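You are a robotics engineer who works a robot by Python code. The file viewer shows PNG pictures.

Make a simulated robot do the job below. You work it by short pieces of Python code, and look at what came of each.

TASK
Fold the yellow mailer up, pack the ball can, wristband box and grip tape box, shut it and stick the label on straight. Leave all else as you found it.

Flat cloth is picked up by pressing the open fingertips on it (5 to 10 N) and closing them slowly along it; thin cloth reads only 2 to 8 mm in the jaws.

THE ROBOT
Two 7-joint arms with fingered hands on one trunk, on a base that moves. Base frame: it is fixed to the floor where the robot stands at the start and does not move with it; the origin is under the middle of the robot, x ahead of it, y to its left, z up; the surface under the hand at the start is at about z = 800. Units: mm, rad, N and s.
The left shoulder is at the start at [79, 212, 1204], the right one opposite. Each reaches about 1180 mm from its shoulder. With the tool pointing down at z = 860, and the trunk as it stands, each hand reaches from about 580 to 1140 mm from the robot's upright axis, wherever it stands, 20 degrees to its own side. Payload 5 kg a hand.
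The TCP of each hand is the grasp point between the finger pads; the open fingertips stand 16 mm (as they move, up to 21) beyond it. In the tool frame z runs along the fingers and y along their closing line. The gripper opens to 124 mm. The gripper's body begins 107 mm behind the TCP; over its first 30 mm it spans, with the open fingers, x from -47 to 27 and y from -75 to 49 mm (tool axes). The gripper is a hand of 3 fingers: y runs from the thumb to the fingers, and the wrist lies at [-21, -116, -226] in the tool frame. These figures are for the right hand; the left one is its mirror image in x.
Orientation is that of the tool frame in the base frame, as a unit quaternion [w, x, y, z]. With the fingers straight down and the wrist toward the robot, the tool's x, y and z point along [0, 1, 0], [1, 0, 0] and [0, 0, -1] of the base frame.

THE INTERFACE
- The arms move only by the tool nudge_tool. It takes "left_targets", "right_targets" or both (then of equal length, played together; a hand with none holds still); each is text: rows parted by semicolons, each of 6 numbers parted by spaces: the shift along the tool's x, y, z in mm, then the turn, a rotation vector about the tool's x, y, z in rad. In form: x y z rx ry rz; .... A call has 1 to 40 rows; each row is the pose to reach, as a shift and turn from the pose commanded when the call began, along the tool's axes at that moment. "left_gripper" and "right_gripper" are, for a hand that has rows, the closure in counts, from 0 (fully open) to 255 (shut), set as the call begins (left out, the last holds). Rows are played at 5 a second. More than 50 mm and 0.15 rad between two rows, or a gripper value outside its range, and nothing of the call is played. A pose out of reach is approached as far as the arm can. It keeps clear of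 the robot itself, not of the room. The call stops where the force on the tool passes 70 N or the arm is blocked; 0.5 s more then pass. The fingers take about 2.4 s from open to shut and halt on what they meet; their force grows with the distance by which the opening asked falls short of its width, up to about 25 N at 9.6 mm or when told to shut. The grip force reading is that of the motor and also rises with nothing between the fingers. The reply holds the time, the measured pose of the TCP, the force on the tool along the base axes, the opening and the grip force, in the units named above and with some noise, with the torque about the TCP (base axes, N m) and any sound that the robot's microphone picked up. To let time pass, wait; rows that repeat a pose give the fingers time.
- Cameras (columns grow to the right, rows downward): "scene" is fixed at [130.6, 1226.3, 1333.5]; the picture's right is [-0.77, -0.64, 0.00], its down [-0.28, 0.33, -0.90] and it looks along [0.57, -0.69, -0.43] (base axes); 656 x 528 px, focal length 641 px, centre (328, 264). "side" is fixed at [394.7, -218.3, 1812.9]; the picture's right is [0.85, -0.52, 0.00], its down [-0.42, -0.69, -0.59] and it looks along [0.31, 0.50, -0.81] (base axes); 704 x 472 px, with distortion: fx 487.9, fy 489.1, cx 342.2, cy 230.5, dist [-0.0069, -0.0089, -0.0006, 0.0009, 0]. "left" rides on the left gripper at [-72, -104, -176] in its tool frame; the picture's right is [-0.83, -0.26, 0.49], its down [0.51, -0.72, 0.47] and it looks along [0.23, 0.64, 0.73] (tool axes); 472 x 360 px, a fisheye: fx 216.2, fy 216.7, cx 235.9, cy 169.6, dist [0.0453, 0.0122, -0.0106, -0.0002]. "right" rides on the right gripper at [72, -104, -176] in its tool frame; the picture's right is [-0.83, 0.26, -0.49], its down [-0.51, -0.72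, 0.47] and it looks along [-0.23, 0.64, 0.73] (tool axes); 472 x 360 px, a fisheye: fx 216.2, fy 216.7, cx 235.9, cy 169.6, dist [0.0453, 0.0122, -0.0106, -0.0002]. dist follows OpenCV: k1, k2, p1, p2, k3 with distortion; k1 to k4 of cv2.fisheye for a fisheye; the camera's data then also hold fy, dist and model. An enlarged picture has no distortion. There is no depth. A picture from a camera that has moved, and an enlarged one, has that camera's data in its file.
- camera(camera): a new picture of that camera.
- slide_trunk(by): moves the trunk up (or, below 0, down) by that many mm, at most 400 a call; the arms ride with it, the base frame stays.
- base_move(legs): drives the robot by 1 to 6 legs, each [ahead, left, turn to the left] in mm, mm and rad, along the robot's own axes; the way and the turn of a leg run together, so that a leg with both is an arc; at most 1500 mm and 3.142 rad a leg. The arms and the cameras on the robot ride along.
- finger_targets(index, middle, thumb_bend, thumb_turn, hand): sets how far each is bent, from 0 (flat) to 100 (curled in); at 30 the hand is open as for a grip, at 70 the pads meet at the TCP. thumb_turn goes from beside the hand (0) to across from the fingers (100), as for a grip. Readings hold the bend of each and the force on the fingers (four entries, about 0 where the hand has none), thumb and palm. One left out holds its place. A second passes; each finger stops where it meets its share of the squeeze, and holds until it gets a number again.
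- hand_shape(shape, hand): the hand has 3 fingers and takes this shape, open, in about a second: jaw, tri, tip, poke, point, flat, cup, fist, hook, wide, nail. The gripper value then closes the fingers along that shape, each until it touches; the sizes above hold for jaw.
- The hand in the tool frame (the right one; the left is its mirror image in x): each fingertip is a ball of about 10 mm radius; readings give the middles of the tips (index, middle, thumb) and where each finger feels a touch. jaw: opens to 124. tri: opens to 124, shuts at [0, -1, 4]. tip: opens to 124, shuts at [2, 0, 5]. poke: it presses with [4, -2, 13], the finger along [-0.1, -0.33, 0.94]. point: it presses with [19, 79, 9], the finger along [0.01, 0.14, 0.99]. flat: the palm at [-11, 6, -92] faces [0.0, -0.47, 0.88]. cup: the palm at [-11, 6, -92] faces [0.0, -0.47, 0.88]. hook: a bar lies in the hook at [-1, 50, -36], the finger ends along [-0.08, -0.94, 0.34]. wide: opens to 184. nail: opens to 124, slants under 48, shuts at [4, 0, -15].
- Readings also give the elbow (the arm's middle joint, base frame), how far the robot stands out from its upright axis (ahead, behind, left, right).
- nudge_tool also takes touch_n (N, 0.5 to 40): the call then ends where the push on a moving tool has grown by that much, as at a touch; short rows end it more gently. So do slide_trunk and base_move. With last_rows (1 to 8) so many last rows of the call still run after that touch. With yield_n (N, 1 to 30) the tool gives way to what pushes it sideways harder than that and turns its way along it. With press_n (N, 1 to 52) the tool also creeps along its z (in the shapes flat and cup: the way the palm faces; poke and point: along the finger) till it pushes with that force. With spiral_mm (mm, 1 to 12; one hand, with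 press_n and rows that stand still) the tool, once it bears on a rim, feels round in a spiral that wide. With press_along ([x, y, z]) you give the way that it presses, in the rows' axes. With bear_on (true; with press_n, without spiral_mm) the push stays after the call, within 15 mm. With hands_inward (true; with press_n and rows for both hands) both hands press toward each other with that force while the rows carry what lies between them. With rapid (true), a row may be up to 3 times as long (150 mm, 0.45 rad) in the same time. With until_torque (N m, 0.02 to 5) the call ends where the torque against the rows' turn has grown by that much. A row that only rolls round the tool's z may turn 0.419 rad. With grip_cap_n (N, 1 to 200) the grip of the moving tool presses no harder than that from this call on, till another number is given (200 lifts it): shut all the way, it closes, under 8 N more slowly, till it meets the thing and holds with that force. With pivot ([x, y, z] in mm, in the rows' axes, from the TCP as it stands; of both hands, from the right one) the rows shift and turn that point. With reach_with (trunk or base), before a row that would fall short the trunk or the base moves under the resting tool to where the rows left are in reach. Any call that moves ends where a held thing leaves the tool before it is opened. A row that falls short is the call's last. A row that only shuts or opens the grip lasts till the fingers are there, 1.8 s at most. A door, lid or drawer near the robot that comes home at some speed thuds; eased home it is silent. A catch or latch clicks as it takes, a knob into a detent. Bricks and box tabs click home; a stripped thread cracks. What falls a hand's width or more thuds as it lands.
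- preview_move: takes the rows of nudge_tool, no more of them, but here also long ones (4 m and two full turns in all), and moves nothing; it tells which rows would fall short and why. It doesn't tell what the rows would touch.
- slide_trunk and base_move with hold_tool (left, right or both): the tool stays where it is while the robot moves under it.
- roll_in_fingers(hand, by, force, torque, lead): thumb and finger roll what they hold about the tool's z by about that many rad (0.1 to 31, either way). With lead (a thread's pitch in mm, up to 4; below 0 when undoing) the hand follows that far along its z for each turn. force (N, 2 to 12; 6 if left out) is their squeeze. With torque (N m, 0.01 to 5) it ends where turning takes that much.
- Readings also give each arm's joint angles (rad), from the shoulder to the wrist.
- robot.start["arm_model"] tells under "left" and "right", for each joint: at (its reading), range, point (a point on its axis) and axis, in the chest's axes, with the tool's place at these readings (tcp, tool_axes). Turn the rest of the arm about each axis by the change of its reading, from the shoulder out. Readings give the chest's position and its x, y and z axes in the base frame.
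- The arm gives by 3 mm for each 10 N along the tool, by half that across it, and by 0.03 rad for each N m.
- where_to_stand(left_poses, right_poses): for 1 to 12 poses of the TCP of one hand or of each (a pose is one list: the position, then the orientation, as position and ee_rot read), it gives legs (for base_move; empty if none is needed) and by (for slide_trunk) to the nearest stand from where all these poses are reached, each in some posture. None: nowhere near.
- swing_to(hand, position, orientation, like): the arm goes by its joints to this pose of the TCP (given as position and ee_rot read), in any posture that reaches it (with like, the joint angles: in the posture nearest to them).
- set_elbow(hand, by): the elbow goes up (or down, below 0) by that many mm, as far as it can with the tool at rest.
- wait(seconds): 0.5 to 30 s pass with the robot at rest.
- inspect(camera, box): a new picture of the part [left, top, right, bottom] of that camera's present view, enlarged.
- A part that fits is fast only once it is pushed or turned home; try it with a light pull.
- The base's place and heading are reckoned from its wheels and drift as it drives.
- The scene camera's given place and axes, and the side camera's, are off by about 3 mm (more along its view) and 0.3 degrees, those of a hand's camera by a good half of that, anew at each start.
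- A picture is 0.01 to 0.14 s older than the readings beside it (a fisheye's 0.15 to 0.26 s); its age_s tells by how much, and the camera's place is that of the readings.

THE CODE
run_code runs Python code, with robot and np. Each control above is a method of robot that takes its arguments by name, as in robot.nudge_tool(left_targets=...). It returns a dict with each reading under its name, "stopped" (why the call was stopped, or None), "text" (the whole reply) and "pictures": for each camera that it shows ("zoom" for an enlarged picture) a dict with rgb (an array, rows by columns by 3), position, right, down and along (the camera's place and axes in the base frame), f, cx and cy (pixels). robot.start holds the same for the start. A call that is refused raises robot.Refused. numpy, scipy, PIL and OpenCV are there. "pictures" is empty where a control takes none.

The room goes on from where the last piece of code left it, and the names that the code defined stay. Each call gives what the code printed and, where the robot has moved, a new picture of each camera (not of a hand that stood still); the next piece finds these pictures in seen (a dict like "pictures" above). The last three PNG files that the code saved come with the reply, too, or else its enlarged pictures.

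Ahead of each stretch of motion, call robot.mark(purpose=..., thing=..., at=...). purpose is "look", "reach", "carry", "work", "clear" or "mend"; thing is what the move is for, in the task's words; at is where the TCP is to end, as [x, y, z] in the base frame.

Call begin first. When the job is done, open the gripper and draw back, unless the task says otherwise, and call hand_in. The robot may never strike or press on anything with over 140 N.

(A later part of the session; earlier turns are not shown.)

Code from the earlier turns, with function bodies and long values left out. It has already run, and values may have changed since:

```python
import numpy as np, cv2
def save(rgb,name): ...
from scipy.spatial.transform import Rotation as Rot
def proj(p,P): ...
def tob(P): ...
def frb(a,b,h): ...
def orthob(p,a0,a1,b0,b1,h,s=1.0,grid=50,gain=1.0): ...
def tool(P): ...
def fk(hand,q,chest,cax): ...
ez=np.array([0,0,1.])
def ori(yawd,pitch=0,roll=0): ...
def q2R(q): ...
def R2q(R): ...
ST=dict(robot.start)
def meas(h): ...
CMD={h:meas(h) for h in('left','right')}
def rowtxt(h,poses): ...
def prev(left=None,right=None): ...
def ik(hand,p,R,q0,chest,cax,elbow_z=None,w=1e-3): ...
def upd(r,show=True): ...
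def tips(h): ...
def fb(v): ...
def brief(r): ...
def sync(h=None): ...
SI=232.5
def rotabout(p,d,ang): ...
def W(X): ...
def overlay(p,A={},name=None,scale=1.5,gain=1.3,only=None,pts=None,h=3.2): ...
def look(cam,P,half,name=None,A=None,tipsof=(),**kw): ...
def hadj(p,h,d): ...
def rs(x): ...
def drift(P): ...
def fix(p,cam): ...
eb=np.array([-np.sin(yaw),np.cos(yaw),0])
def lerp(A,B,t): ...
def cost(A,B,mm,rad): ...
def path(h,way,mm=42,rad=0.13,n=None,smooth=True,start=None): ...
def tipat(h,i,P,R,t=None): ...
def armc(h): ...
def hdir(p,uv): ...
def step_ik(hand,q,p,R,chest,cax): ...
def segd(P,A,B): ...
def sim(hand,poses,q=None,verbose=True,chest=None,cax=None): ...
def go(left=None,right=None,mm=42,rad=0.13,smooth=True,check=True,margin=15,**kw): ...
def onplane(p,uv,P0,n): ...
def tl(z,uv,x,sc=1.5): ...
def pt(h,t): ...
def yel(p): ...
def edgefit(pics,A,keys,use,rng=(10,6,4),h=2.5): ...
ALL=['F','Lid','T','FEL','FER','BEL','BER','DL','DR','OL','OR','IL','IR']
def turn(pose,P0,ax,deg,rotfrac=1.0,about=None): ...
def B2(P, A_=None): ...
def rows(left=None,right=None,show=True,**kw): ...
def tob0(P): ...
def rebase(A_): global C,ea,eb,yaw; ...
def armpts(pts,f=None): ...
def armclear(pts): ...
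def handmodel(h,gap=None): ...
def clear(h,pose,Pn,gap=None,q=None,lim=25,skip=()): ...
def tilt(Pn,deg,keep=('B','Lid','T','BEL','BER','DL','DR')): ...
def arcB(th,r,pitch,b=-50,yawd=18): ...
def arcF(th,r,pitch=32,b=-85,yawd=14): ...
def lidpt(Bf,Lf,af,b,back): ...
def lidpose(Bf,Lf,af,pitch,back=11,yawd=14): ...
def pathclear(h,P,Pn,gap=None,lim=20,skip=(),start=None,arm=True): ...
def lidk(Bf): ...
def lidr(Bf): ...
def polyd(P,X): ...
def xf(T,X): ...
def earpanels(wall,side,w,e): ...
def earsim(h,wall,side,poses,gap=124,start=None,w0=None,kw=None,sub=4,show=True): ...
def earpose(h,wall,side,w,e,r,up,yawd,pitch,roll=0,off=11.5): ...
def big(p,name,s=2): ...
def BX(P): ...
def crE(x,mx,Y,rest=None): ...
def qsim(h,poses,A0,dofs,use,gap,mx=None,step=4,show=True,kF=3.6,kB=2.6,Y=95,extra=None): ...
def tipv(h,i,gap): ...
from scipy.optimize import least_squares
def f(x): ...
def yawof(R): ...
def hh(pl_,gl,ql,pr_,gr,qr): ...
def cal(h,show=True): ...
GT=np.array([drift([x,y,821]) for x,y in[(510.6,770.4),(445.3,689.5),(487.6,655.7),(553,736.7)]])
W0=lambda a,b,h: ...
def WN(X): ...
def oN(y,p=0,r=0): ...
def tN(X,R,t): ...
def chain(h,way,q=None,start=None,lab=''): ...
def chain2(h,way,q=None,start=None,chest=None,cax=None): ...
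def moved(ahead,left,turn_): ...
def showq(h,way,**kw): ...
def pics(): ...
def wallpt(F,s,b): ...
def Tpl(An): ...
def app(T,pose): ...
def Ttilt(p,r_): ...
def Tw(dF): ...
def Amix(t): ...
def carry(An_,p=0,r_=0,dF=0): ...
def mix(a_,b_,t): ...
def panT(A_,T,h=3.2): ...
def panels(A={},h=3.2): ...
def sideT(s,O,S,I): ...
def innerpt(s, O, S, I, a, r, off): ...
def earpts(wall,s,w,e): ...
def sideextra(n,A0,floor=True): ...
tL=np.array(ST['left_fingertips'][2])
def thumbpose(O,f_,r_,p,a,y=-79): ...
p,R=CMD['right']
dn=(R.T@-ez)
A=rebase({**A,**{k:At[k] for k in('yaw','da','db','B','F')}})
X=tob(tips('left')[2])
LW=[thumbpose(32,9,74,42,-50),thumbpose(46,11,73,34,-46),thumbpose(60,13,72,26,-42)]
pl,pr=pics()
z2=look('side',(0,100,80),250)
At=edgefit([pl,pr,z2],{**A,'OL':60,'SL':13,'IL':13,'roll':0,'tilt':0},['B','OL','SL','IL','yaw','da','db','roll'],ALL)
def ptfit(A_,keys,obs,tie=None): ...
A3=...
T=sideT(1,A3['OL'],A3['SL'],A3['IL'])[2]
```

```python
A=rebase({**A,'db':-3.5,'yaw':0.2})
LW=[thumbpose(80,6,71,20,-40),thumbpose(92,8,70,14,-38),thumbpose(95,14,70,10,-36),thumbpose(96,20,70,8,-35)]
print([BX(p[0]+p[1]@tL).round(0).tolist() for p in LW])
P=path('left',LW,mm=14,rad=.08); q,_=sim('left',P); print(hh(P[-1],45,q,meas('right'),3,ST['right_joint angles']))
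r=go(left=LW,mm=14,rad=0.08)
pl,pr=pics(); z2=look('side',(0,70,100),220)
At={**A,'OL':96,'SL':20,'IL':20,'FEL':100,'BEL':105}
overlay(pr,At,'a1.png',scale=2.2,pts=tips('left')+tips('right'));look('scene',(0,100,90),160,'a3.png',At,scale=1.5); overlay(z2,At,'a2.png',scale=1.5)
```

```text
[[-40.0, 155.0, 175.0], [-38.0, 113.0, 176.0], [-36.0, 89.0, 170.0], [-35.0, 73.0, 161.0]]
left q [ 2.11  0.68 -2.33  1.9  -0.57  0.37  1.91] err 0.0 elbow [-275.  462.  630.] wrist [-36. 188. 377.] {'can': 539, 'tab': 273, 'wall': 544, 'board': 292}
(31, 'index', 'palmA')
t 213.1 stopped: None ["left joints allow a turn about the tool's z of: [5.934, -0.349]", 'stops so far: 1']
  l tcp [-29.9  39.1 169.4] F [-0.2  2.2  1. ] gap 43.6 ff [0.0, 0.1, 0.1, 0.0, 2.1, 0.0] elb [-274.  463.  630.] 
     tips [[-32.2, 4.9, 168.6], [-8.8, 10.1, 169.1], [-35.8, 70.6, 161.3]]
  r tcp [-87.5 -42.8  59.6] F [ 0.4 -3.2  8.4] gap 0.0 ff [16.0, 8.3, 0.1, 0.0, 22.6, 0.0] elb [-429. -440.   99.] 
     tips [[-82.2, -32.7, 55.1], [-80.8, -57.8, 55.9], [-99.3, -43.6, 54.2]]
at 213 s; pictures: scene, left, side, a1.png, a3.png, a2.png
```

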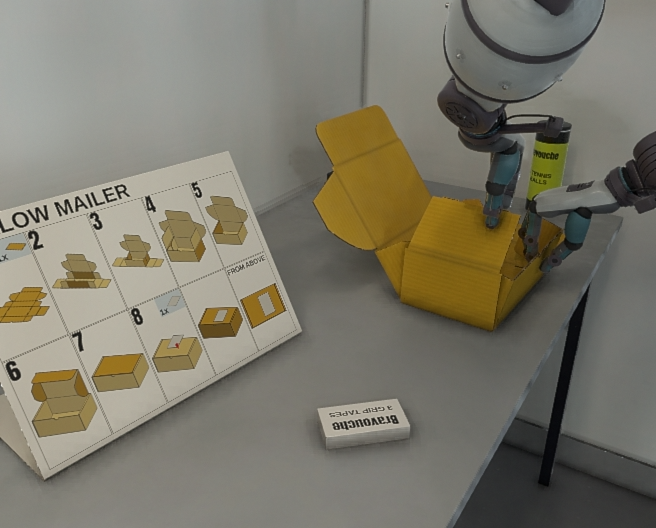

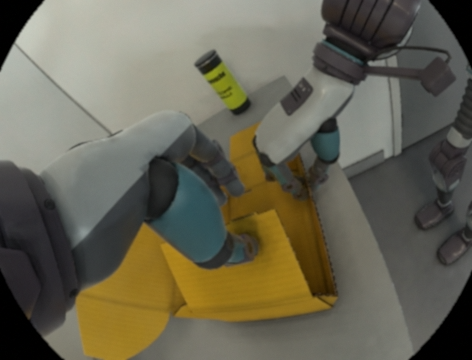

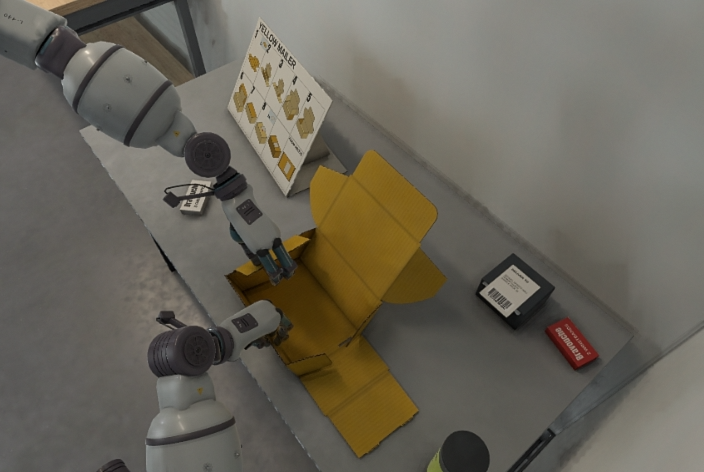

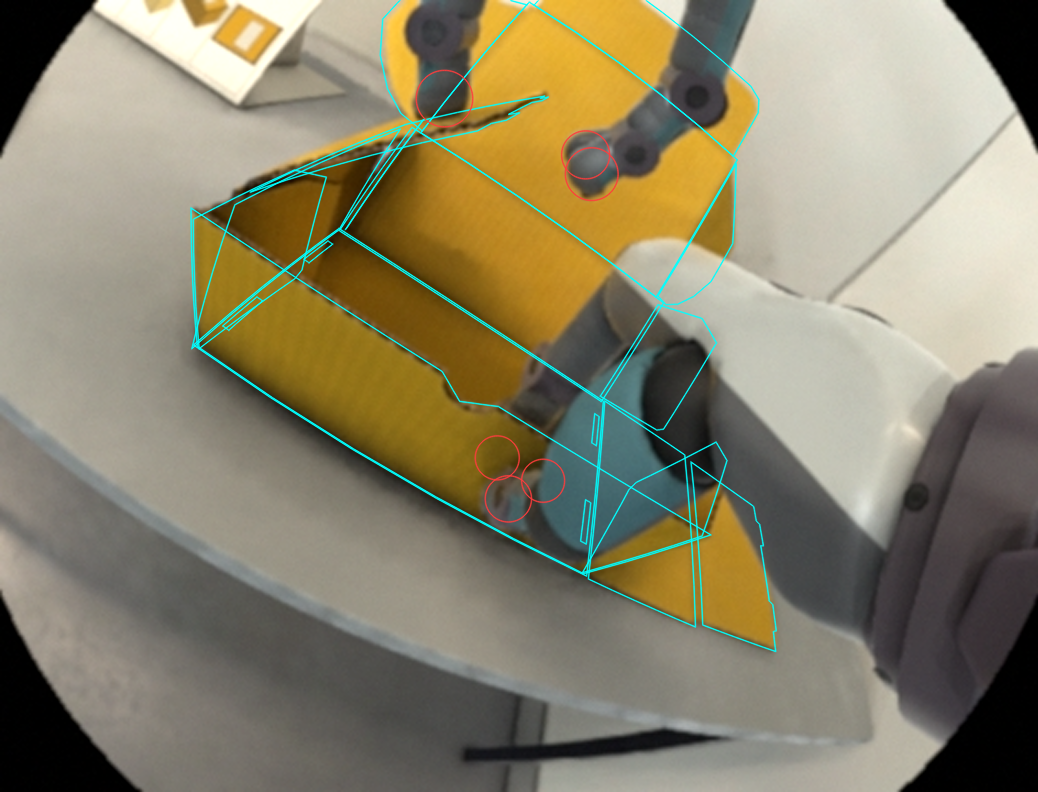

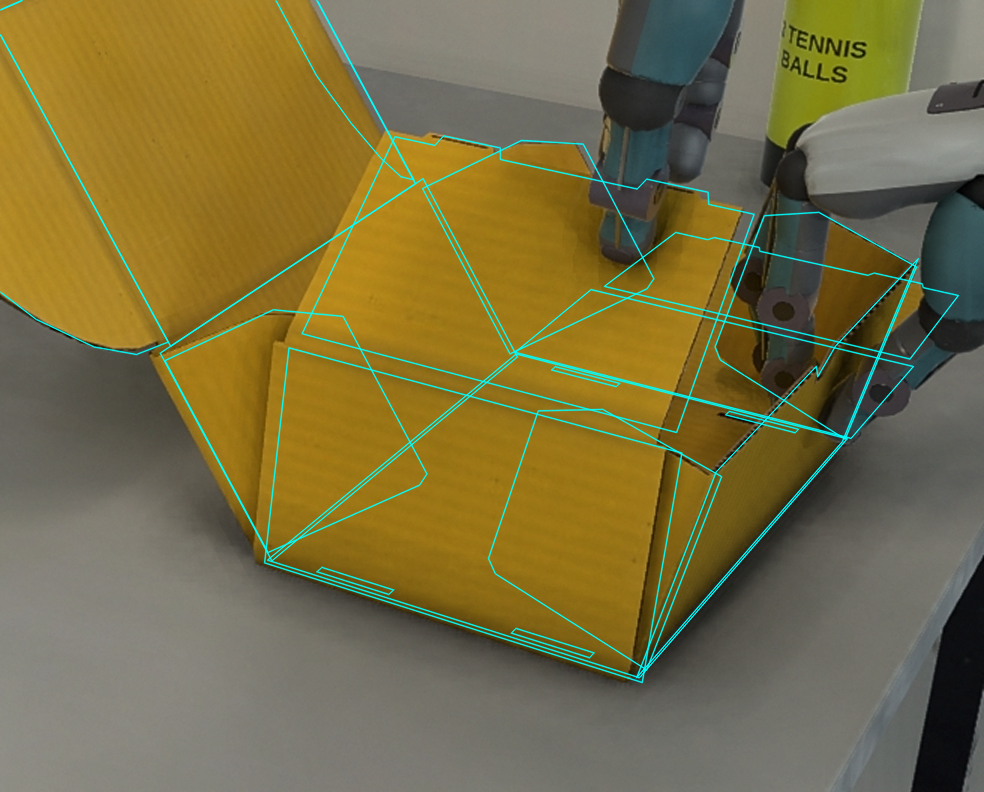

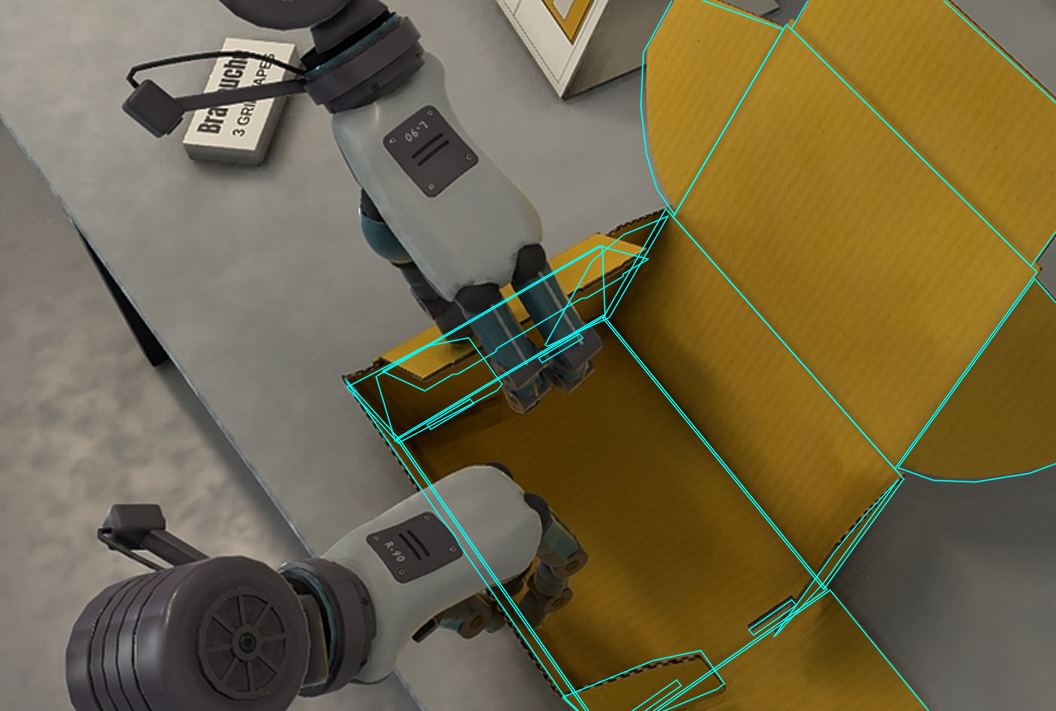

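```python
print('board',tob(W0(173,289,0)).round(0),tob(W0(314,253,265)).round(0),'tape',BX(GT).round(0).tolist())
cal('left')
LW=[thumbpose(88,14,71,12,-35),thumbpose(68,12,74,20,-33),thumbpose(54,11,84,24,-30),tipat('left',2,(-28,238,178),ori(-79,22),tL),tipat('left',2,(-25,225,205),ori(-79,15),tL)]
print([BX(p[0]+p[1]@tL).round(0).tolist() for p in LW])
robot.mark(purpose='clear',thing='left side wall of the mailer',at=[float(v) for v in LW[-1][0]])
r=go(left=LW,mm=24,rad=0.1)
pl,pr=pics(); z2=look('side',(0,100,80),280)
At={**A,'OL':40,'SL':10,'IL':10}
overlay(pr,At,'a1.png',scale=2.2,pts=tips('left')+tips('right'));zs=look('scene',(0,150,90),190,'a3.png',At,scale=1.5); overlay(z2,At,'a2.png',scale=1.5)
```

```text
board [167. 303.   0.] [312. 290. 265.] tape [[-17.0, 499.0, 21.0], [-89.0, 424.0, 21.0], [-50.0, 387.0, 21.0], [22.0, 462.0, 21.0]]
cmd-meas left [-0.1  1.9  0.4]
[[-35.0, 109.0, 174.0], [-33.0, 175.0, 173.0], [-30.0, 220.0, 165.0], [-28.0, 238.0, 178.0], [-25.0, 225.0, 205.0]]
t 215.7 stopped: None ["left joints allow a turn about the tool's z of: [5.236, -0.698]", 'stops so far: 1']
  l tcp [-22.2 194.7 218.2] F [-0.3  0.9  0.6] gap 44.9 ff [0.1, 0.0, 0.0, 0.0, 0.0, 0.0] elb [-395.  553.  581.] 
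     tips [[-24.4, 160.6, 222.0], [-1.0, 166.0, 222.2], [-28.0, 225.0, 205.7]]
  r tcp [-86.9 -41.   59.2] F [-2.2 -1.1 10.3] gap 0.0 ff [15.4, 7.9, 0.1, 0.0, 22.6, 0.1] elb [-430. -441.   98.] 
     tips [[-81.3, -32.8, 55.2], [-80.5, -57.3, 55.3], [-98.9, -42.7, 53.1]]
at 216 s; pictures: scene, left, side, a1.png, a3.png, a2.png
```

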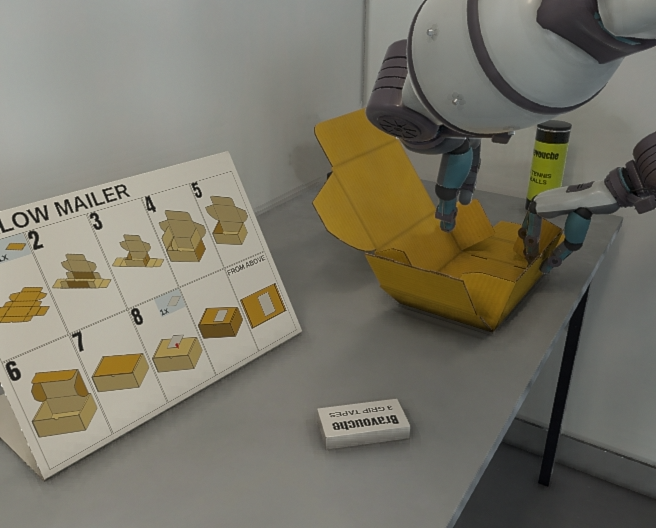

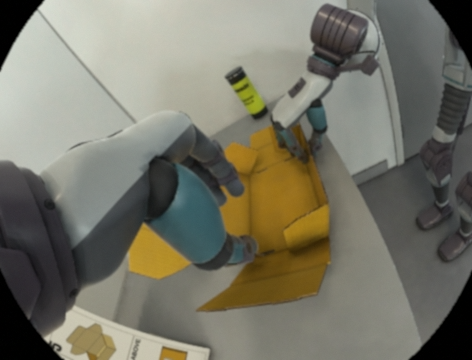

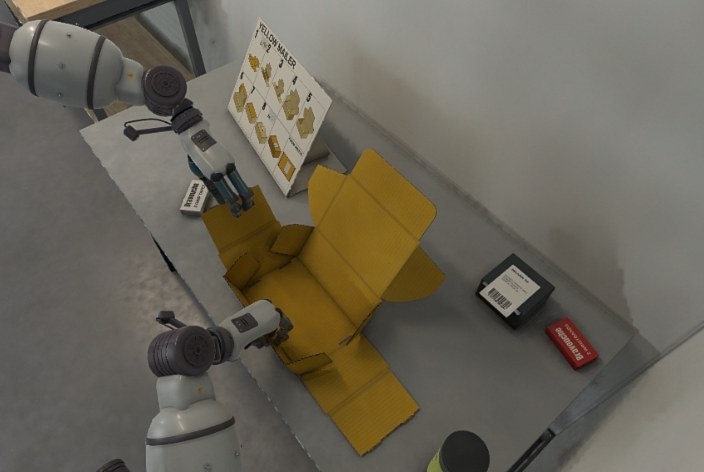

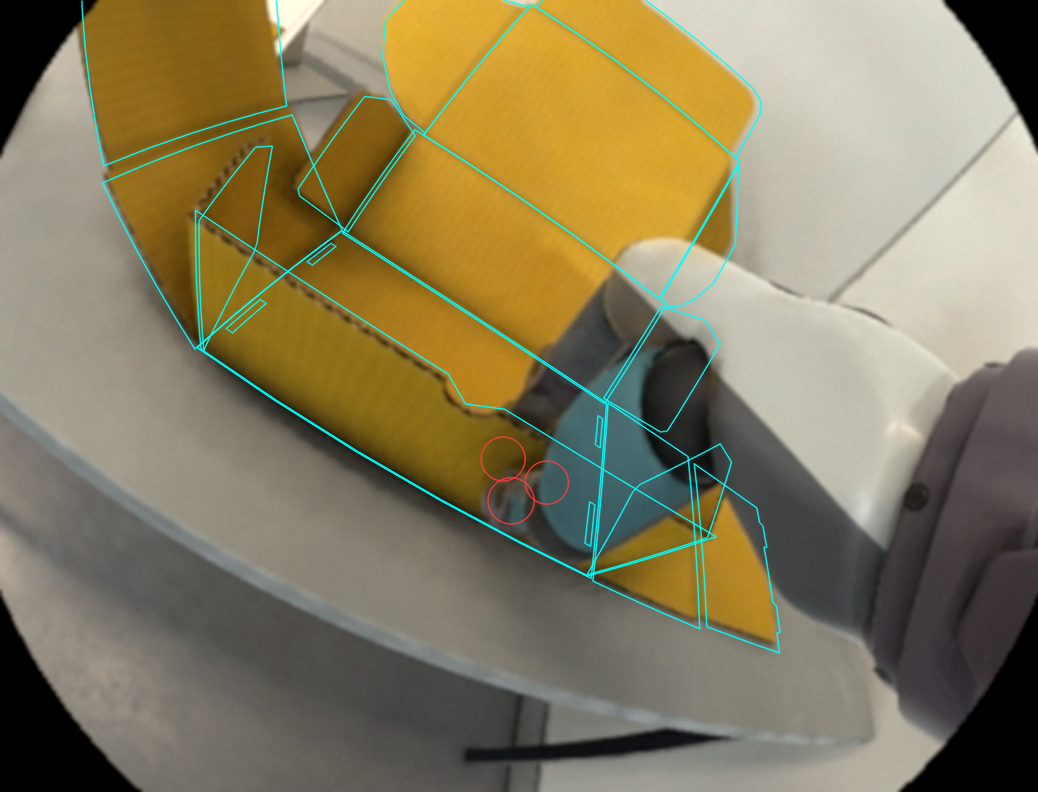

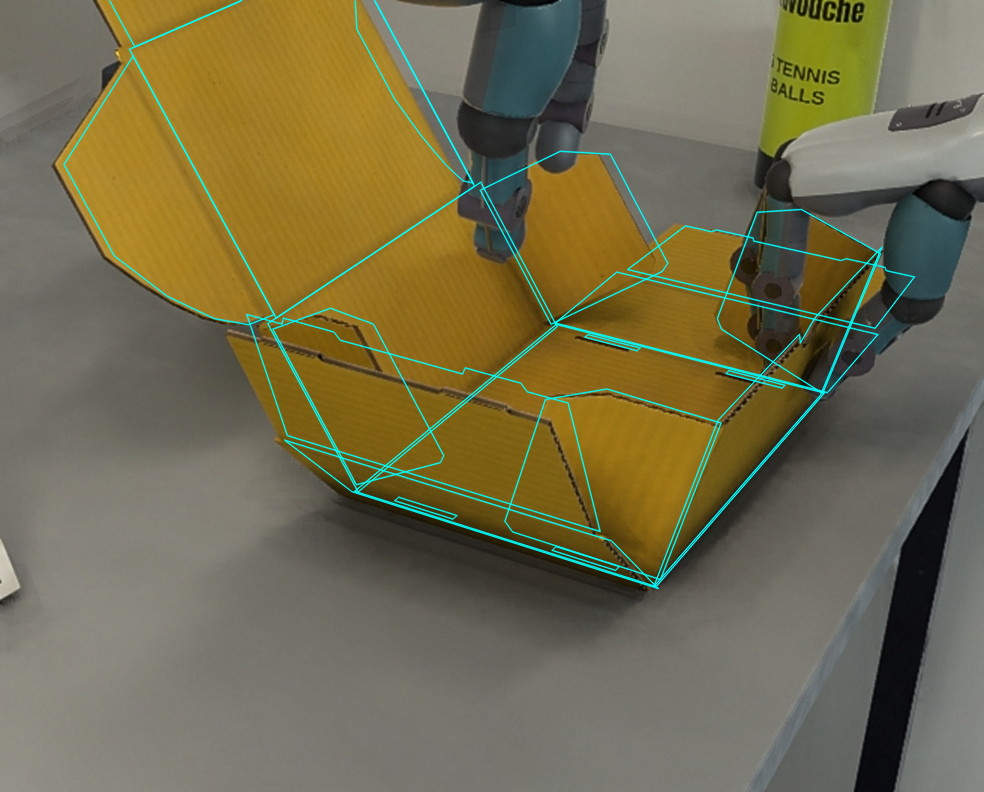

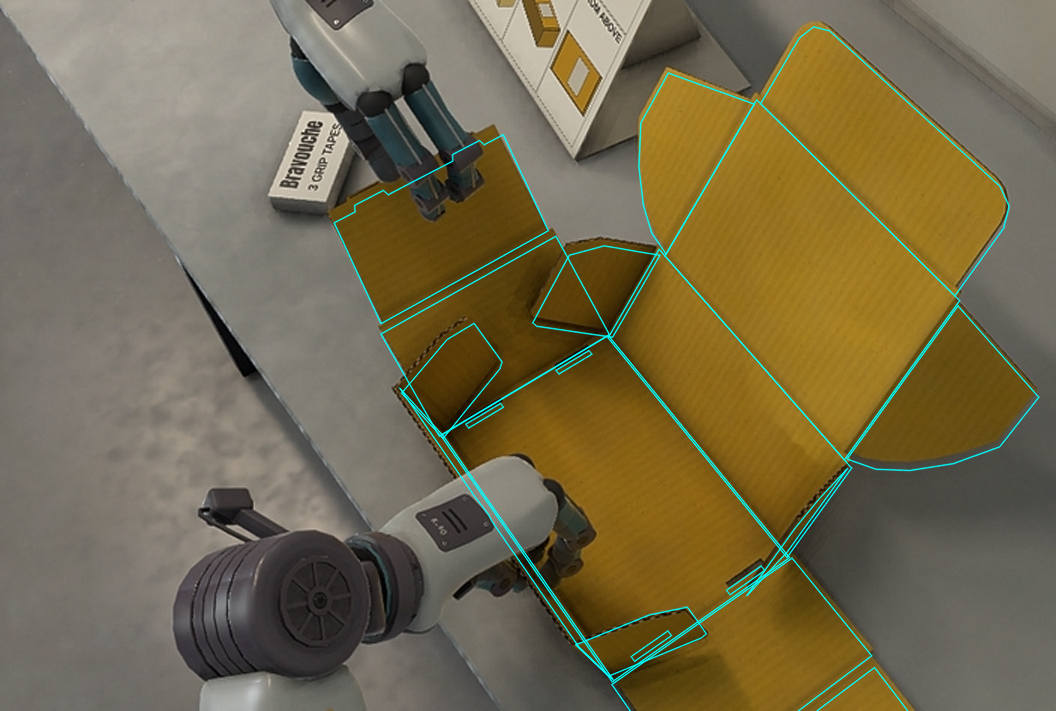

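```python
A.update(OL=39,SL=8.5,IL=8.5)
A3=edgefit([pl,pr,z2],A,['B','F','yaw','da','db','OL'],ALL); A=rebase(A3)
cal('left'); cal('right')
An={'yaw':4.,'da':3.,'db':106.}
G1=meas('right'); Rs=app(Tpl(An),G1); up_=np.array([0,0,1.5])
RW=[(G1[0]+up_,G1[1]),(Rs[0]+up_,Rs[1])]
LW=[(WN((20,35,165)),oN(-78))]
P=path('left',LW,n=6); q,_=sim('left',P); PR=path('right',RW,n=6); q2,_=sim('right',PR)
Ld=(WN((24,35,20)),oN(-78)); q3,_=sim('left',path('left',[Ld],start=LW[-1]),q=q)
print([hh(a_,68,None,b_,3,None) for a_,b_ in zip(P,PR)],hh(Ld,68,q3,Rs,3,q2))
robot.mark(purpose='carry',thing='slide the mailer to the left',at=[float(v) for v in Rs[0]])
r=go(left=LW,right=RW,mm=16,rad=0.1,left_gripper=161)
pl,pr=pics(); z2=look('side',(0,100,80),360)
A3=edgefit([pl,pr,z2],{**A,**An,'tilt':0,'roll':0},['B','F','yaw','da','db','OL','tilt'],ALL)
overlay(pr,A3,'a1.png',scale=2.2,pts=tips('left')+tips('right'));overlay(pl,A3,'a3.png',scale=2.2); overlay(z2,A3,'a2.png',scale=1.5)
```

```text
fit {'B': 54.26, 'F': 75.67, 'yaw': 0.49, 'da': 2.78, 'db': 2.72, 'OL': 41.02} 452 med 1.24
cmd-meas left [ 2.6 -0.5 -1.6]
cmd-meas right [ 0.7 -0.6 -3.9]
left q [ 2.15  0.72 -2.37  1.75 -0.68  0.51  2.01] err 0.0 elbow [-290.  475.  637.] wrist [  9. 260. 391.] {'can': 616, 'tab': 304, 'wall': 495, 'board': 257}
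right q [ 0.47  0.22 -0.89  2.11 -0.38 -1.56  0.9 ] err 0.3 elbow [-405. -354.   87.] wrist [-240.   20.  258.] {'can': 303, 'tab': 162, 'wall': 108, 'board': 464}
left q [ 1.86  0.67 -2.3   1.58 -0.68  0.43  1.87] err 0.0 elbow [-259.  458.  533.] wrist [ 13. 260. 246.] {'can': 601, 'tab': 159, 'wall': 491, 'board': 188}
[(148, 'index', 'palmA'), (126, 'index', 'palmA'), (107, 'index', 'palmA'), (90, 'index', 'palmA'), (79, 'index', 'palmA'), (71, 'index', 'middle')] (59, 'palmA', 'index')
t 217.9 stopped: None ["left joints allow a turn about the tool's z of: [5.585, -0.349]", "right joints allow a turn about the tool's z of: [1.396, -2.967]", 'stops so far: 1']
  l tcp [ 21.6 141.  164.1] F [0.8 0.4 0. ] gap 65.1 ff [0.0, 0.1, 0.0, 0.0, 0.1, 0.0] elb [-295.  486.  617.] 
     tips [[25.7, 97.7, 158.6], [49.0, 103.2, 158.9], [9.2, 183.0, 161.7]]
  r tcp [-85.5  58.   60. ] F [-0.2  0.3  0.3] gap 0.0 ff [16.4, 6.4, 0.1, 0.0, 22.4, 0.0] elb [-406. -353.   86.] 
     tips [[-82.7, 70.0, 55.3], [-79.3, 43.6, 55.3], [-97.6, 58.5, 54.9]]
fit {'B': 53.28, 'F': 79.9, 'yaw': 3.7, 'da': 0.62, 'db': 107.99, 'OL': 41.63, 'tilt': -1.0} 468 med 0.93
at 218 s; pictures: scene, right, left, side, a1.png, a3.png, a2.png
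```

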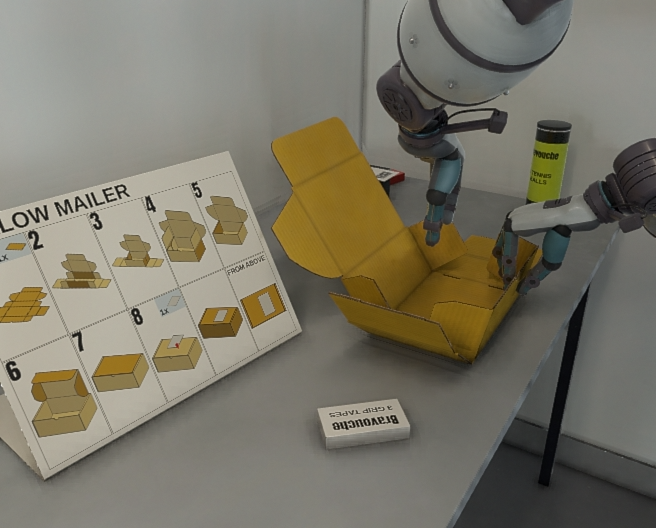

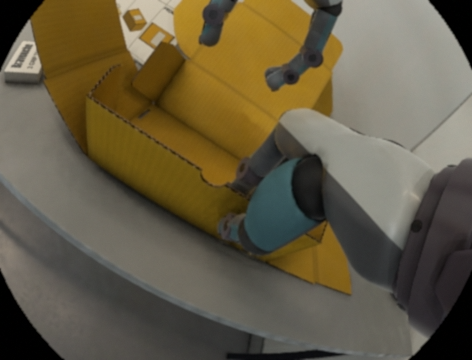

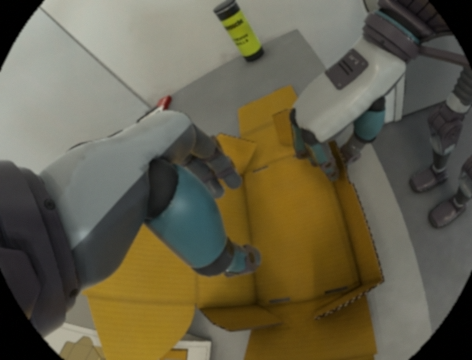

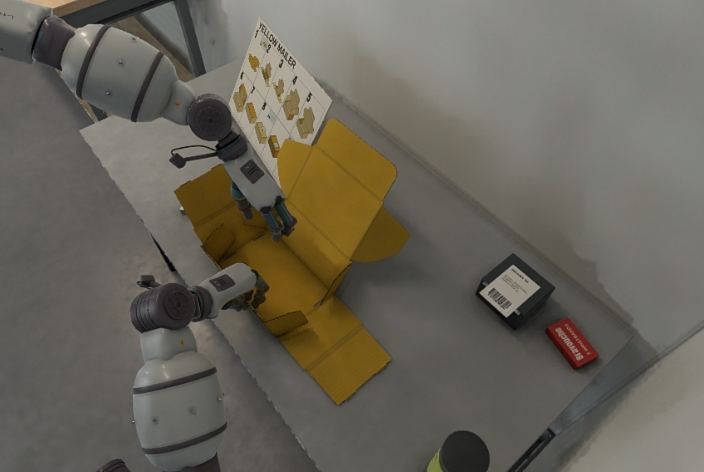

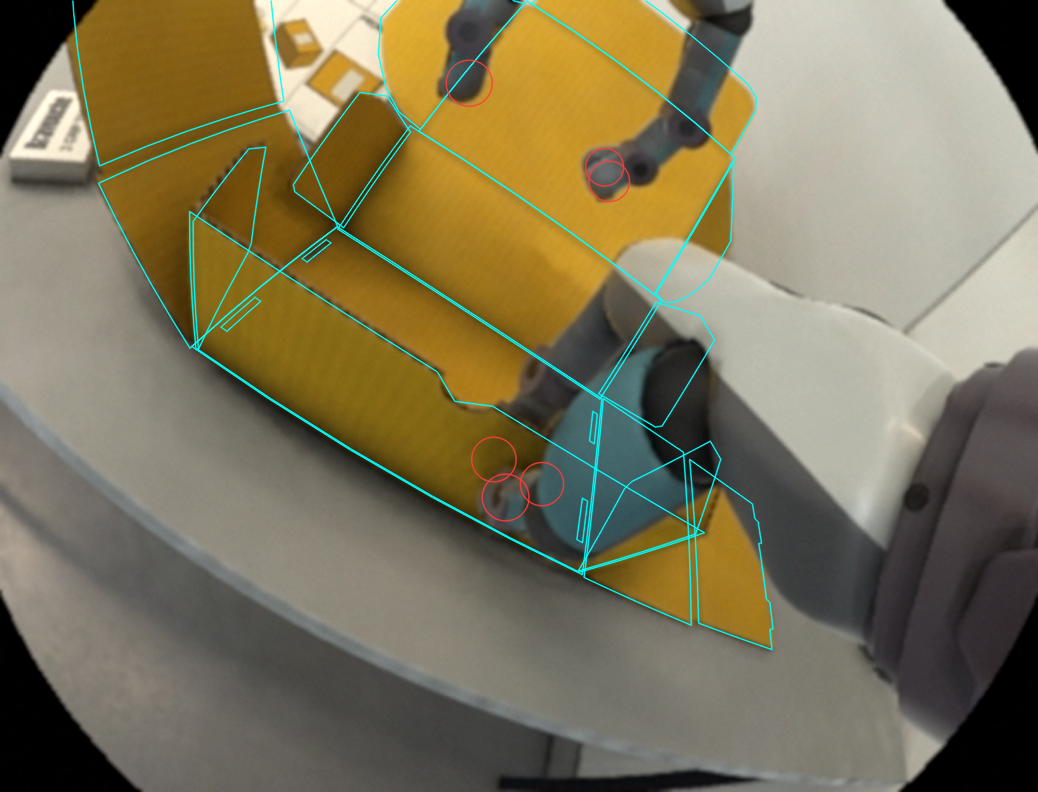

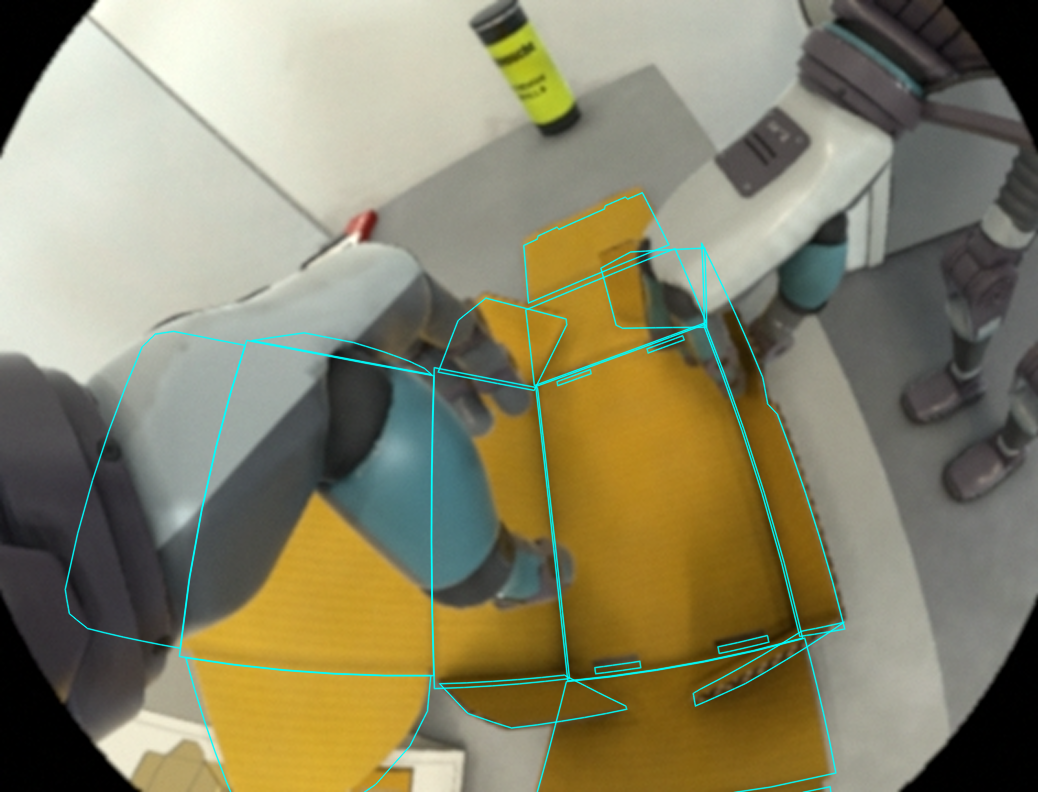

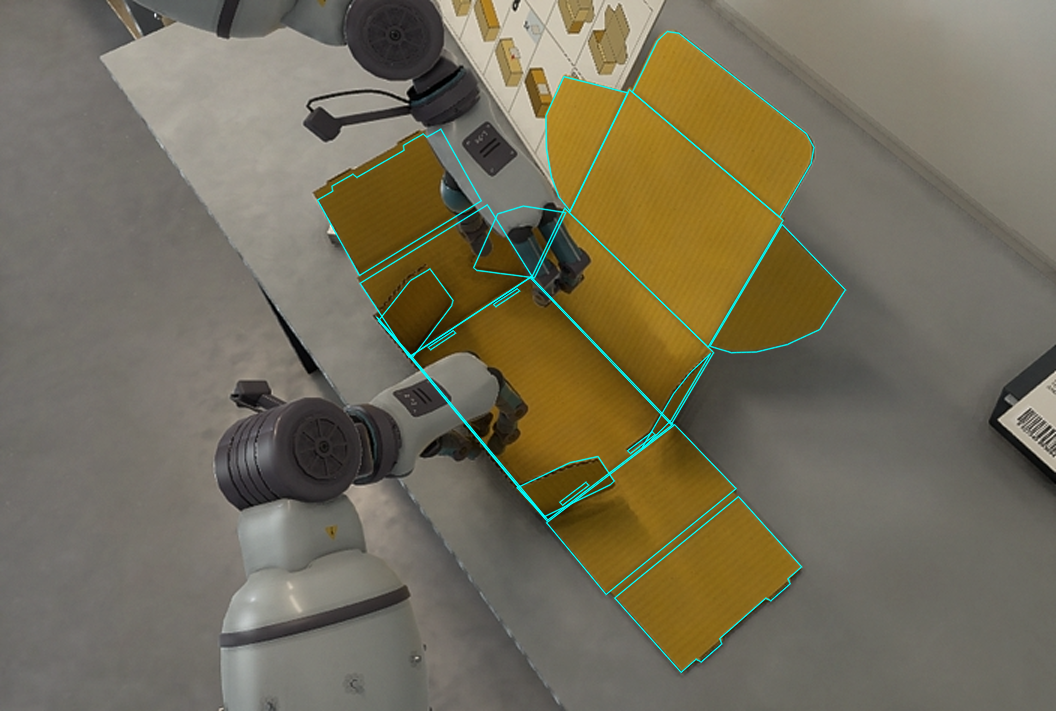

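```python
A3.pop('roll'); A3['tilt']=0; A3['B']=54; A=rebase(A3); A.update(F=78,OL=40,SL=7,IL=7)
cal('left')
LW=[(W((8,34,60)),ori(-78)),(W((8,34,24)),ori(-78))]
P=path('left',LW); q,_=sim('left',P); print(hh(P[-1],66,q,meas('right'),3,ST['right_joint angles']),clear('left',P[-1],panels({**A,'B':91}),gap=66,q=q,lim=30))
robot.mark(purpose='reach',thing='hold the mailer base down',at=[float(v) for v in LW[-1][0]])
r=go(left=LW,mm=36)
r=rows(left=[CMD['left']]*3,press_n=26,bear_on=True)
cal('right'); p0=meas('right')
RW=[(p0[0]+p0[1]@[0,0,-72],p0[1]),(W((-60,-150,160)),ori(0,6,22)),(W((0,-225,105)),ori(0,0,52))]
P=path('right',RW); print(pathclear('right',P,panels(A),gap=40,lim=20)); sim('right',P)
```

```text
cmd-meas left [-1.3  1.9  0.2]
left q [ 1.84  0.73 -2.25  1.65 -0.84  0.44  1.98] err 0.0 elbow [-253.  385.  524.] wrist [  5. 152. 250.] {'can': 601, 'tab': 163, 'wall': 500, 'board': 205}
(43, 'index', 'index') {'base:thumb': 5, 'base:middle': 5, 'base:index': 5, 'B:middle': 29, 'Lid:flange': 23, 'Lid:palmB': 28, 'Lid:arm': 21, 'T:flange': 27, 'T:arm': 23, 'DL:flange': 17, 'DL:arm': 13}
t 219.9 stopped: None ["left joints allow a turn about the tool's z of: [5.76, -0.349]", 'stops so far: 1']
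  l tcp [ 6.6 31.8 22.2] F [-0.1  0.  -0.8] gap 65.1 ff [0.0, 0.1, 0.1, 0.1, 0.0, 0.0] elb [-251.  383.  524.] 
     tips [[7.5, -11.6, 16.9], [31.1, -7.9, 17.0], [-2.7, 74.6, 19.7]]
  r tcp [-89.1 -44.8  60.2] F [-0.6  0.1  2.2] gap 0.0 ff [13.6, 7.6, 0.1, 0.0, 21.2, 0.0] elb [-436. -434.   85.] 
     tips [[-84.5, -34.9, 56.5], [-83.8, -59.7, 55.5], [-101.9, -45.5, 54.1]]
t 221.1 stopped: None ["left joints allow a turn about the tool's z of: [3.491, -0.349]", 'stops so far: 1']
  l tcp [ 8.3 30.9 18.4] F [-0.8  2.7 26.8] gap 66.1 ff [13.3, 2.4, 0.0, 0.0, 11.0, 0.0] elb [-252.  382.  518.] 
     tips [[8.6, -10.3, 13.8], [32.1, -7.0, 14.7], [-0.6, 75.0, 14.5]]
  r tcp [-89.8 -46.6  60. ] F [ 0.8 -0.9  1.4] gap 0.0 ff [14.2, 8.0, 0.0, 0.0, 20.9, 0.1] elb [-436. -435.   86.] 
     tips [[-85.2, -36.7, 56.3], [-84.5, -61.5, 55.3], [-102.6, -47.3, 53.9]]
cmd-meas right [1.3 1.1 1.2]
{'F:thumb': (15, 1)}
right q [ 0.25  0.5  -0.16  2.02  0.92 -0.89  0.7 ] err 0.2 elbow [-510. -588.  121.] wrist [-116. -416.  227.] {'can': 85, 'tab': 126, 'wall': 22, 'board': 486}
at 221 s; pictures: scene, left, side
```

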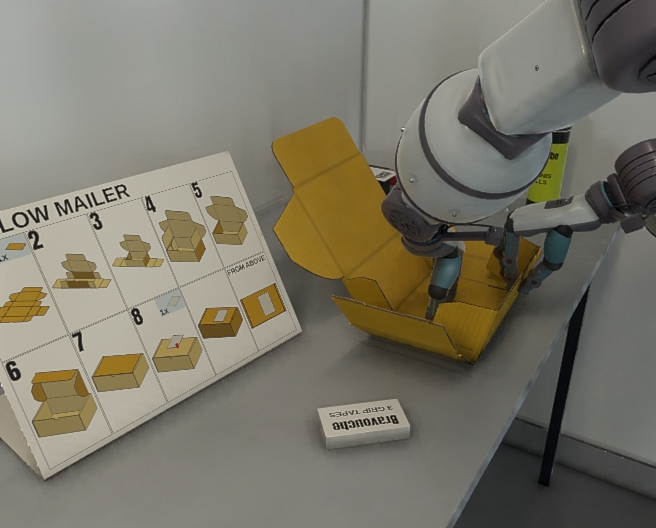

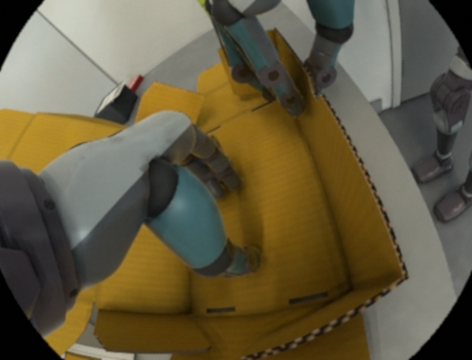

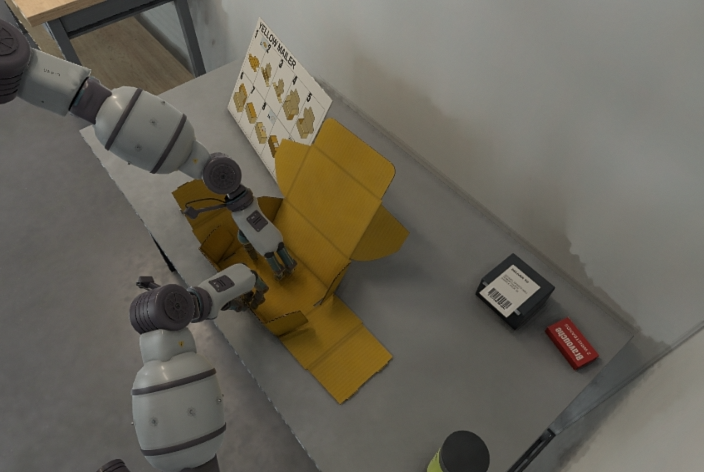

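```python
def oW(psi,th,rho): return Rot.from_rotvec(ez*np.radians(psi)).as_matrix()@Rot.from_rotvec(-eb*np.radians(th)).as_matrix()@ori(0,0,rho)
iW=tipv('right',0,184); print(iW)
Re=oW(8,3,60)
E=[tipat('right',0,(118,-146,120),oW(5,2,52),iW),tipat('right',0,(134,-146,56),Re,iW),tipat('right',0,(140,-116,52),Re,iW),tipat('right',0,(122,-112,54),Re,iW),tipat('right',0,(102,-112,57),Re,iW),tipat('right',0,(101,-112,58),oW(3,3,60),iW),tipat('right',0,(101,-112,58),oW(-1.5,3,60),iW)]
for p in E: print(tob(p[0]).round(0),[BX(p[0]+p[1]@tipv('right',i,184)).round(0).tolist() for i in range(3)],clear('right',p,panels(A,1.6),gap=184,lim=10))
o,mx=qsim('right',E,A,['F','B','FER','BER'],['F','B','FER','BER','DR','Lid'],184,mx={'FER':133,'BER':133},kB=2.3,step=3)
RW=[(p0[0]+p0[1]@[0,0,-72],p0[1]),(W((-50,-110,160)),ori(0,6,18)),(W((5,-140,150)),oW(3,2,42))]
showq('right',RW+E)
```

```text
[  9. 102. -18.]
[  16. -146.   98.] [[118.0, -146.0, 120.0], [120.0, -161.0, 100.0], [-84.0, -169.0, 106.0]] {}
[  32. -149.   34.] [[134.0, -146.0, 56.0], [137.0, -158.0, 34.0], [-67.0, -179.0, 38.0]] {}
[  38. -119.   30.] [[140.0, -116.0, 52.0], [143.0, -128.0, 30.0], [-61.0, -149.0, 34.0]] {'B:index': -10, 'FER:thumb': 4, 'BER:index': -8}
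[  20. -115.   32.] [[122.0, -112.0, 54.0], [125.0, -124.0, 32.0], [-79.0, -145.0, 36.0]] {'B:middle': 4, 'B:index': -10, 'FER:thumb': 5, 'BER:middle': 4, 'BER:index': -13}
[   0. -115.   35.] [[102.0, -112.0, 57.0], [105.0, -124.0, 35.0], [-99.0, -145.0, 39.0]] {'F:thumb': 10, 'B:middle': -10, 'B:index': 5, 'BER:middle': -11, 'BER:index': -13}
[  -0. -106.   36.] [[101.0, -112.0, 58.0], [103.0, -124.0, 36.0], [-102.0, -127.0, 40.0]] {'F:thumb': -6, 'B:middle': -8, 'B:index': 6, 'FER:thumb': -4, 'BER:middle': -11, 'BER:index': -12}
[  0. -98.  36.] [[101.0, -112.0, 58.0], [102.0, -125.0, 36.0], [-102.0, -111.0, 40.0]] {'F:thumb': -12, 'B:middle': -7, 'B:index': 6, 'FER:thumb': -14, 'BER:middle': -11, 'BER:index': -14}
1 F 78 B 54 FER 76 BER 76 []
2 F 78 B 67 FER 76 BER 76 ['B:index6 h64 -0', 'FER:thumb0 h33 6', 'BER:index6 h64 1']
3 F 78 B 85 FER 76 BER 76 ['B:index7 h69 -1', 'BER:index7 h69 1']
4 F 78 B 98 FER 76 BER 57 ['B:index7 h72 -3', 'BER:index6 h69 -2']
5 F 85 B 104 FER 81 BER 42 ['F:thumb2 h46 -3', 'B:index7 h73 -2', 'FER:thumb2 h46 -2', 'BER:index9 h78 -2']
6 F 100 B 111 FER 77 BER 29 ['F:thumb6 h58 -7', 'B:index9 h78 1', 'FER:thumb6 h58 -6', 'BER:palmB0 h74 -2']
   [-104.  -47.  131.] [ 0.51  0.18 -0.88  2.22 -0.37 -1.72  0.82] e0 elb [-416. -413.   89.] {'can': 330, 'tab': 178, 'wall': 190, 'board': 484}
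   [ -50. -110.  160.] [ 0.47  0.26 -0.53  2.27  0.05 -1.56  0.87] e0 elb [-426. -463.   94.] {'can': 257, 'tab': 187, 'wall': 151, 'board': 506}
   [   5. -140.  150.] [ 0.4   0.34 -0.27  2.1   0.61 -1.17  0.76] e0 elb [-450. -509.   99.] {'can': 159, 'tab': 146, 'wall': 104, 'board': 519}
   [  16. -146.   98.] [ 0.34  0.36 -0.23  1.94  0.87 -0.94  0.59] e0 elb [-477. -520.   97.] {'can': 130, 'tab': 101, 'wall': 92, 'board': 522}
   [  32. -149.   34.] [ 0.35  0.36 -0.25  1.71  1.22 -0.77  0.27] e0 elb [-474. -522.   98.] {'can': 101, 'tab': 37, 'wall': 88, 'board': 514}
   [  38. -119.   30.] [ 0.37  0.32 -0.29  1.69  1.17 -0.76  0.29] e0 elb [-464. -502.   93.] {'can': 118, 'tab': 32, 'wall': 111, 'board': 484}
   [  20. -115.   32.] [ 0.34  0.33 -0.29  1.73  1.14 -0.76  0.32] e0 elb [-479. -504.   91.] {'can': 131, 'tab': 34, 'wall': 108, 'board': 488}
   [   0. -115.   35.] [ 0.3   0.33 -0.28  1.78  1.12 -0.75  0.34] e0 elb [-497. -509.   90.] {'can': 143, 'tab': 39, 'wall': 102, 'board': 498}
   [  -0. -106.   36.] [ 0.26  0.29 -0.27  1.83  0.97 -0.72  0.45] e0 elb [-516. -490.   82.] {'can': 166, 'tab': 45, 'wall': 121, 'board': 493}
   [  0. -98.  36.] [ 0.23  0.23 -0.25  1.85  0.84 -0.7   0.53] e0 elb [-534. -465.   74.] {'can': 188, 'tab': 51, 'wall': 146, 'board': 487}
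at 221 s; pictures: none, as the robot has not moved
```

```python
RW=[(p0[0]+p0[1]@[0,0,-72],p0[1]),(W((-50,-112,162)),ori(0,6,20)),(W((5,-160,135)),oW(4,2,50))]
P=path('right',RW,mm=36); print(pathclear('right',P,panels(A),gap=100,lim=20,skip=('F',)))
robot.mark(purpose='reach',thing='right corners of the front and back walls',at=[float(v) for v in W((0,-112,50))])
r=rows(right=[CMD['right']],right_gripper=190,grip_cap_n=200)
r=go(right=RW,mm=36,right_gripper=0)
r=upd(robot.hand_shape(shape='wide',hand='right'))
print(ST['right_fingertips'],ST['right_bend'])
pl,pr=pics()
def drawhand(p,h,name,scale=1.5,gap=None,A_=None):
    im=overlay(p,A_,None,scale); Ph,rad,N=handmodel(h,gap); m=meas(h)
    for X,r_,n in zip(m[0]+Ph@m[1].T,rad,N):
        d=(X-p['position'])@p['along']
        if n in('thumb','index','middle') and d>20:
            uv=(proj(p,X)+.5)*scale-.5; cv2.circle(im,(int(uv[0]*8),int(uv[1]*8)),int(r_*p['f']/d*scale*8),(255,60,60),1,cv2.LINE_AA,3)
    save(im,name)
z2=look('side',(5,-180,150),150); drawhand(z2,'right','a2.png'); zl=look('left',(5,-170,140),150); drawhand(zl,'right','a3.png',2); 
```

```text
{'BER:middle': (8, 9)}
t 223.6 stopped: None ["right joints allow a turn about the tool's z of: [1.396, -5.061]", 'stops so far: 1']
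  l tcp [ 8.5 31.3 18.6] F [-1.2  2.3 25.3] gap 68.7 ff [7.1, 9.0, 0.0, 0.1, 9.0, 0.0] elb [-254.  381.  517.] 
     tips [[8.6, -13.6, 14.4], [34.0, -8.3, 13.7], [-0.1, 75.3, 14.4]]
  r tcp [-88.8 -45.4  61.4] F [-0.4  0.7  0.4] gap 31.7 ff [0.0, 0.0, 0.0, 0.0, 0.0, 0.0] elb [-437. -430.   86.] 
     tips [[-63.9, -36.4, 61.5], [-62.8, -61.0, 61.2], [-114.2, -46.3, 52.5]]
t 226.8 stopped: None ["right joints allow a turn about the tool's z of: [2.269, -3.491]", 'stops so far: 1']
  l tcp [ 8.7 31.7 18.7] F [-1.3  0.6 28.4] gap 69.8 ff [7.7, 6.3, 0.1, 0.0, 14.6, 0.1] elb [-250.  379.  521.] 
     tips [[10.4, -14.0, 14.2], [32.4, -8.1, 13.8], [-0.6, 75.7, 14.5]]
  r tcp [   5.5 -160.   133.2] F [ 1.2 -0.4 -0.1] gap 117.0 ff [0.1, 0.0, 0.0, 0.0, 0.0, 0.0] elb [-471. -545.  108.] 
     tips [[74.8, -145.7, 140.0], [77.2, -161.3, 120.3], [-66.2, -164.1, 129.6]]
t 227.8 stopped: None ['stops so far: 1']
  l tcp [ 8.6 31.3 18.4] F [ 0.4 -0.6 24.5] gap 68.3 ff [9.3, 3.6, 0.0, 0.0, 12.4, 0.0] elb [-250.  382.  518.] 
     tips [[10.2, -14.4, 14.1], [32.7, -7.8, 13.6], [-1.0, 76.2, 14.6]]
  r tcp [   6.6 -160.5  132.5] F [-0.6 -0.2 -0.1] gap 151.2 ff [0.1, 0.0, 0.1, 0.0, 0.1, 0.0] elb [-471. -545.  108.] 
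     tips [[104.8, -160.1, 153.8], [106.5, -175.6, 134.2], [-95.6, -179.0, 140.7]]
[[9.4, 98.6, -16.8], [-15.7, 98.5, -16.3], [2.2, -103.0, -15.8]] [16.0, 18.0, 0.0, 91.0]
at 228 s; pictures: scene, right, side, a2.png, a3.png
```

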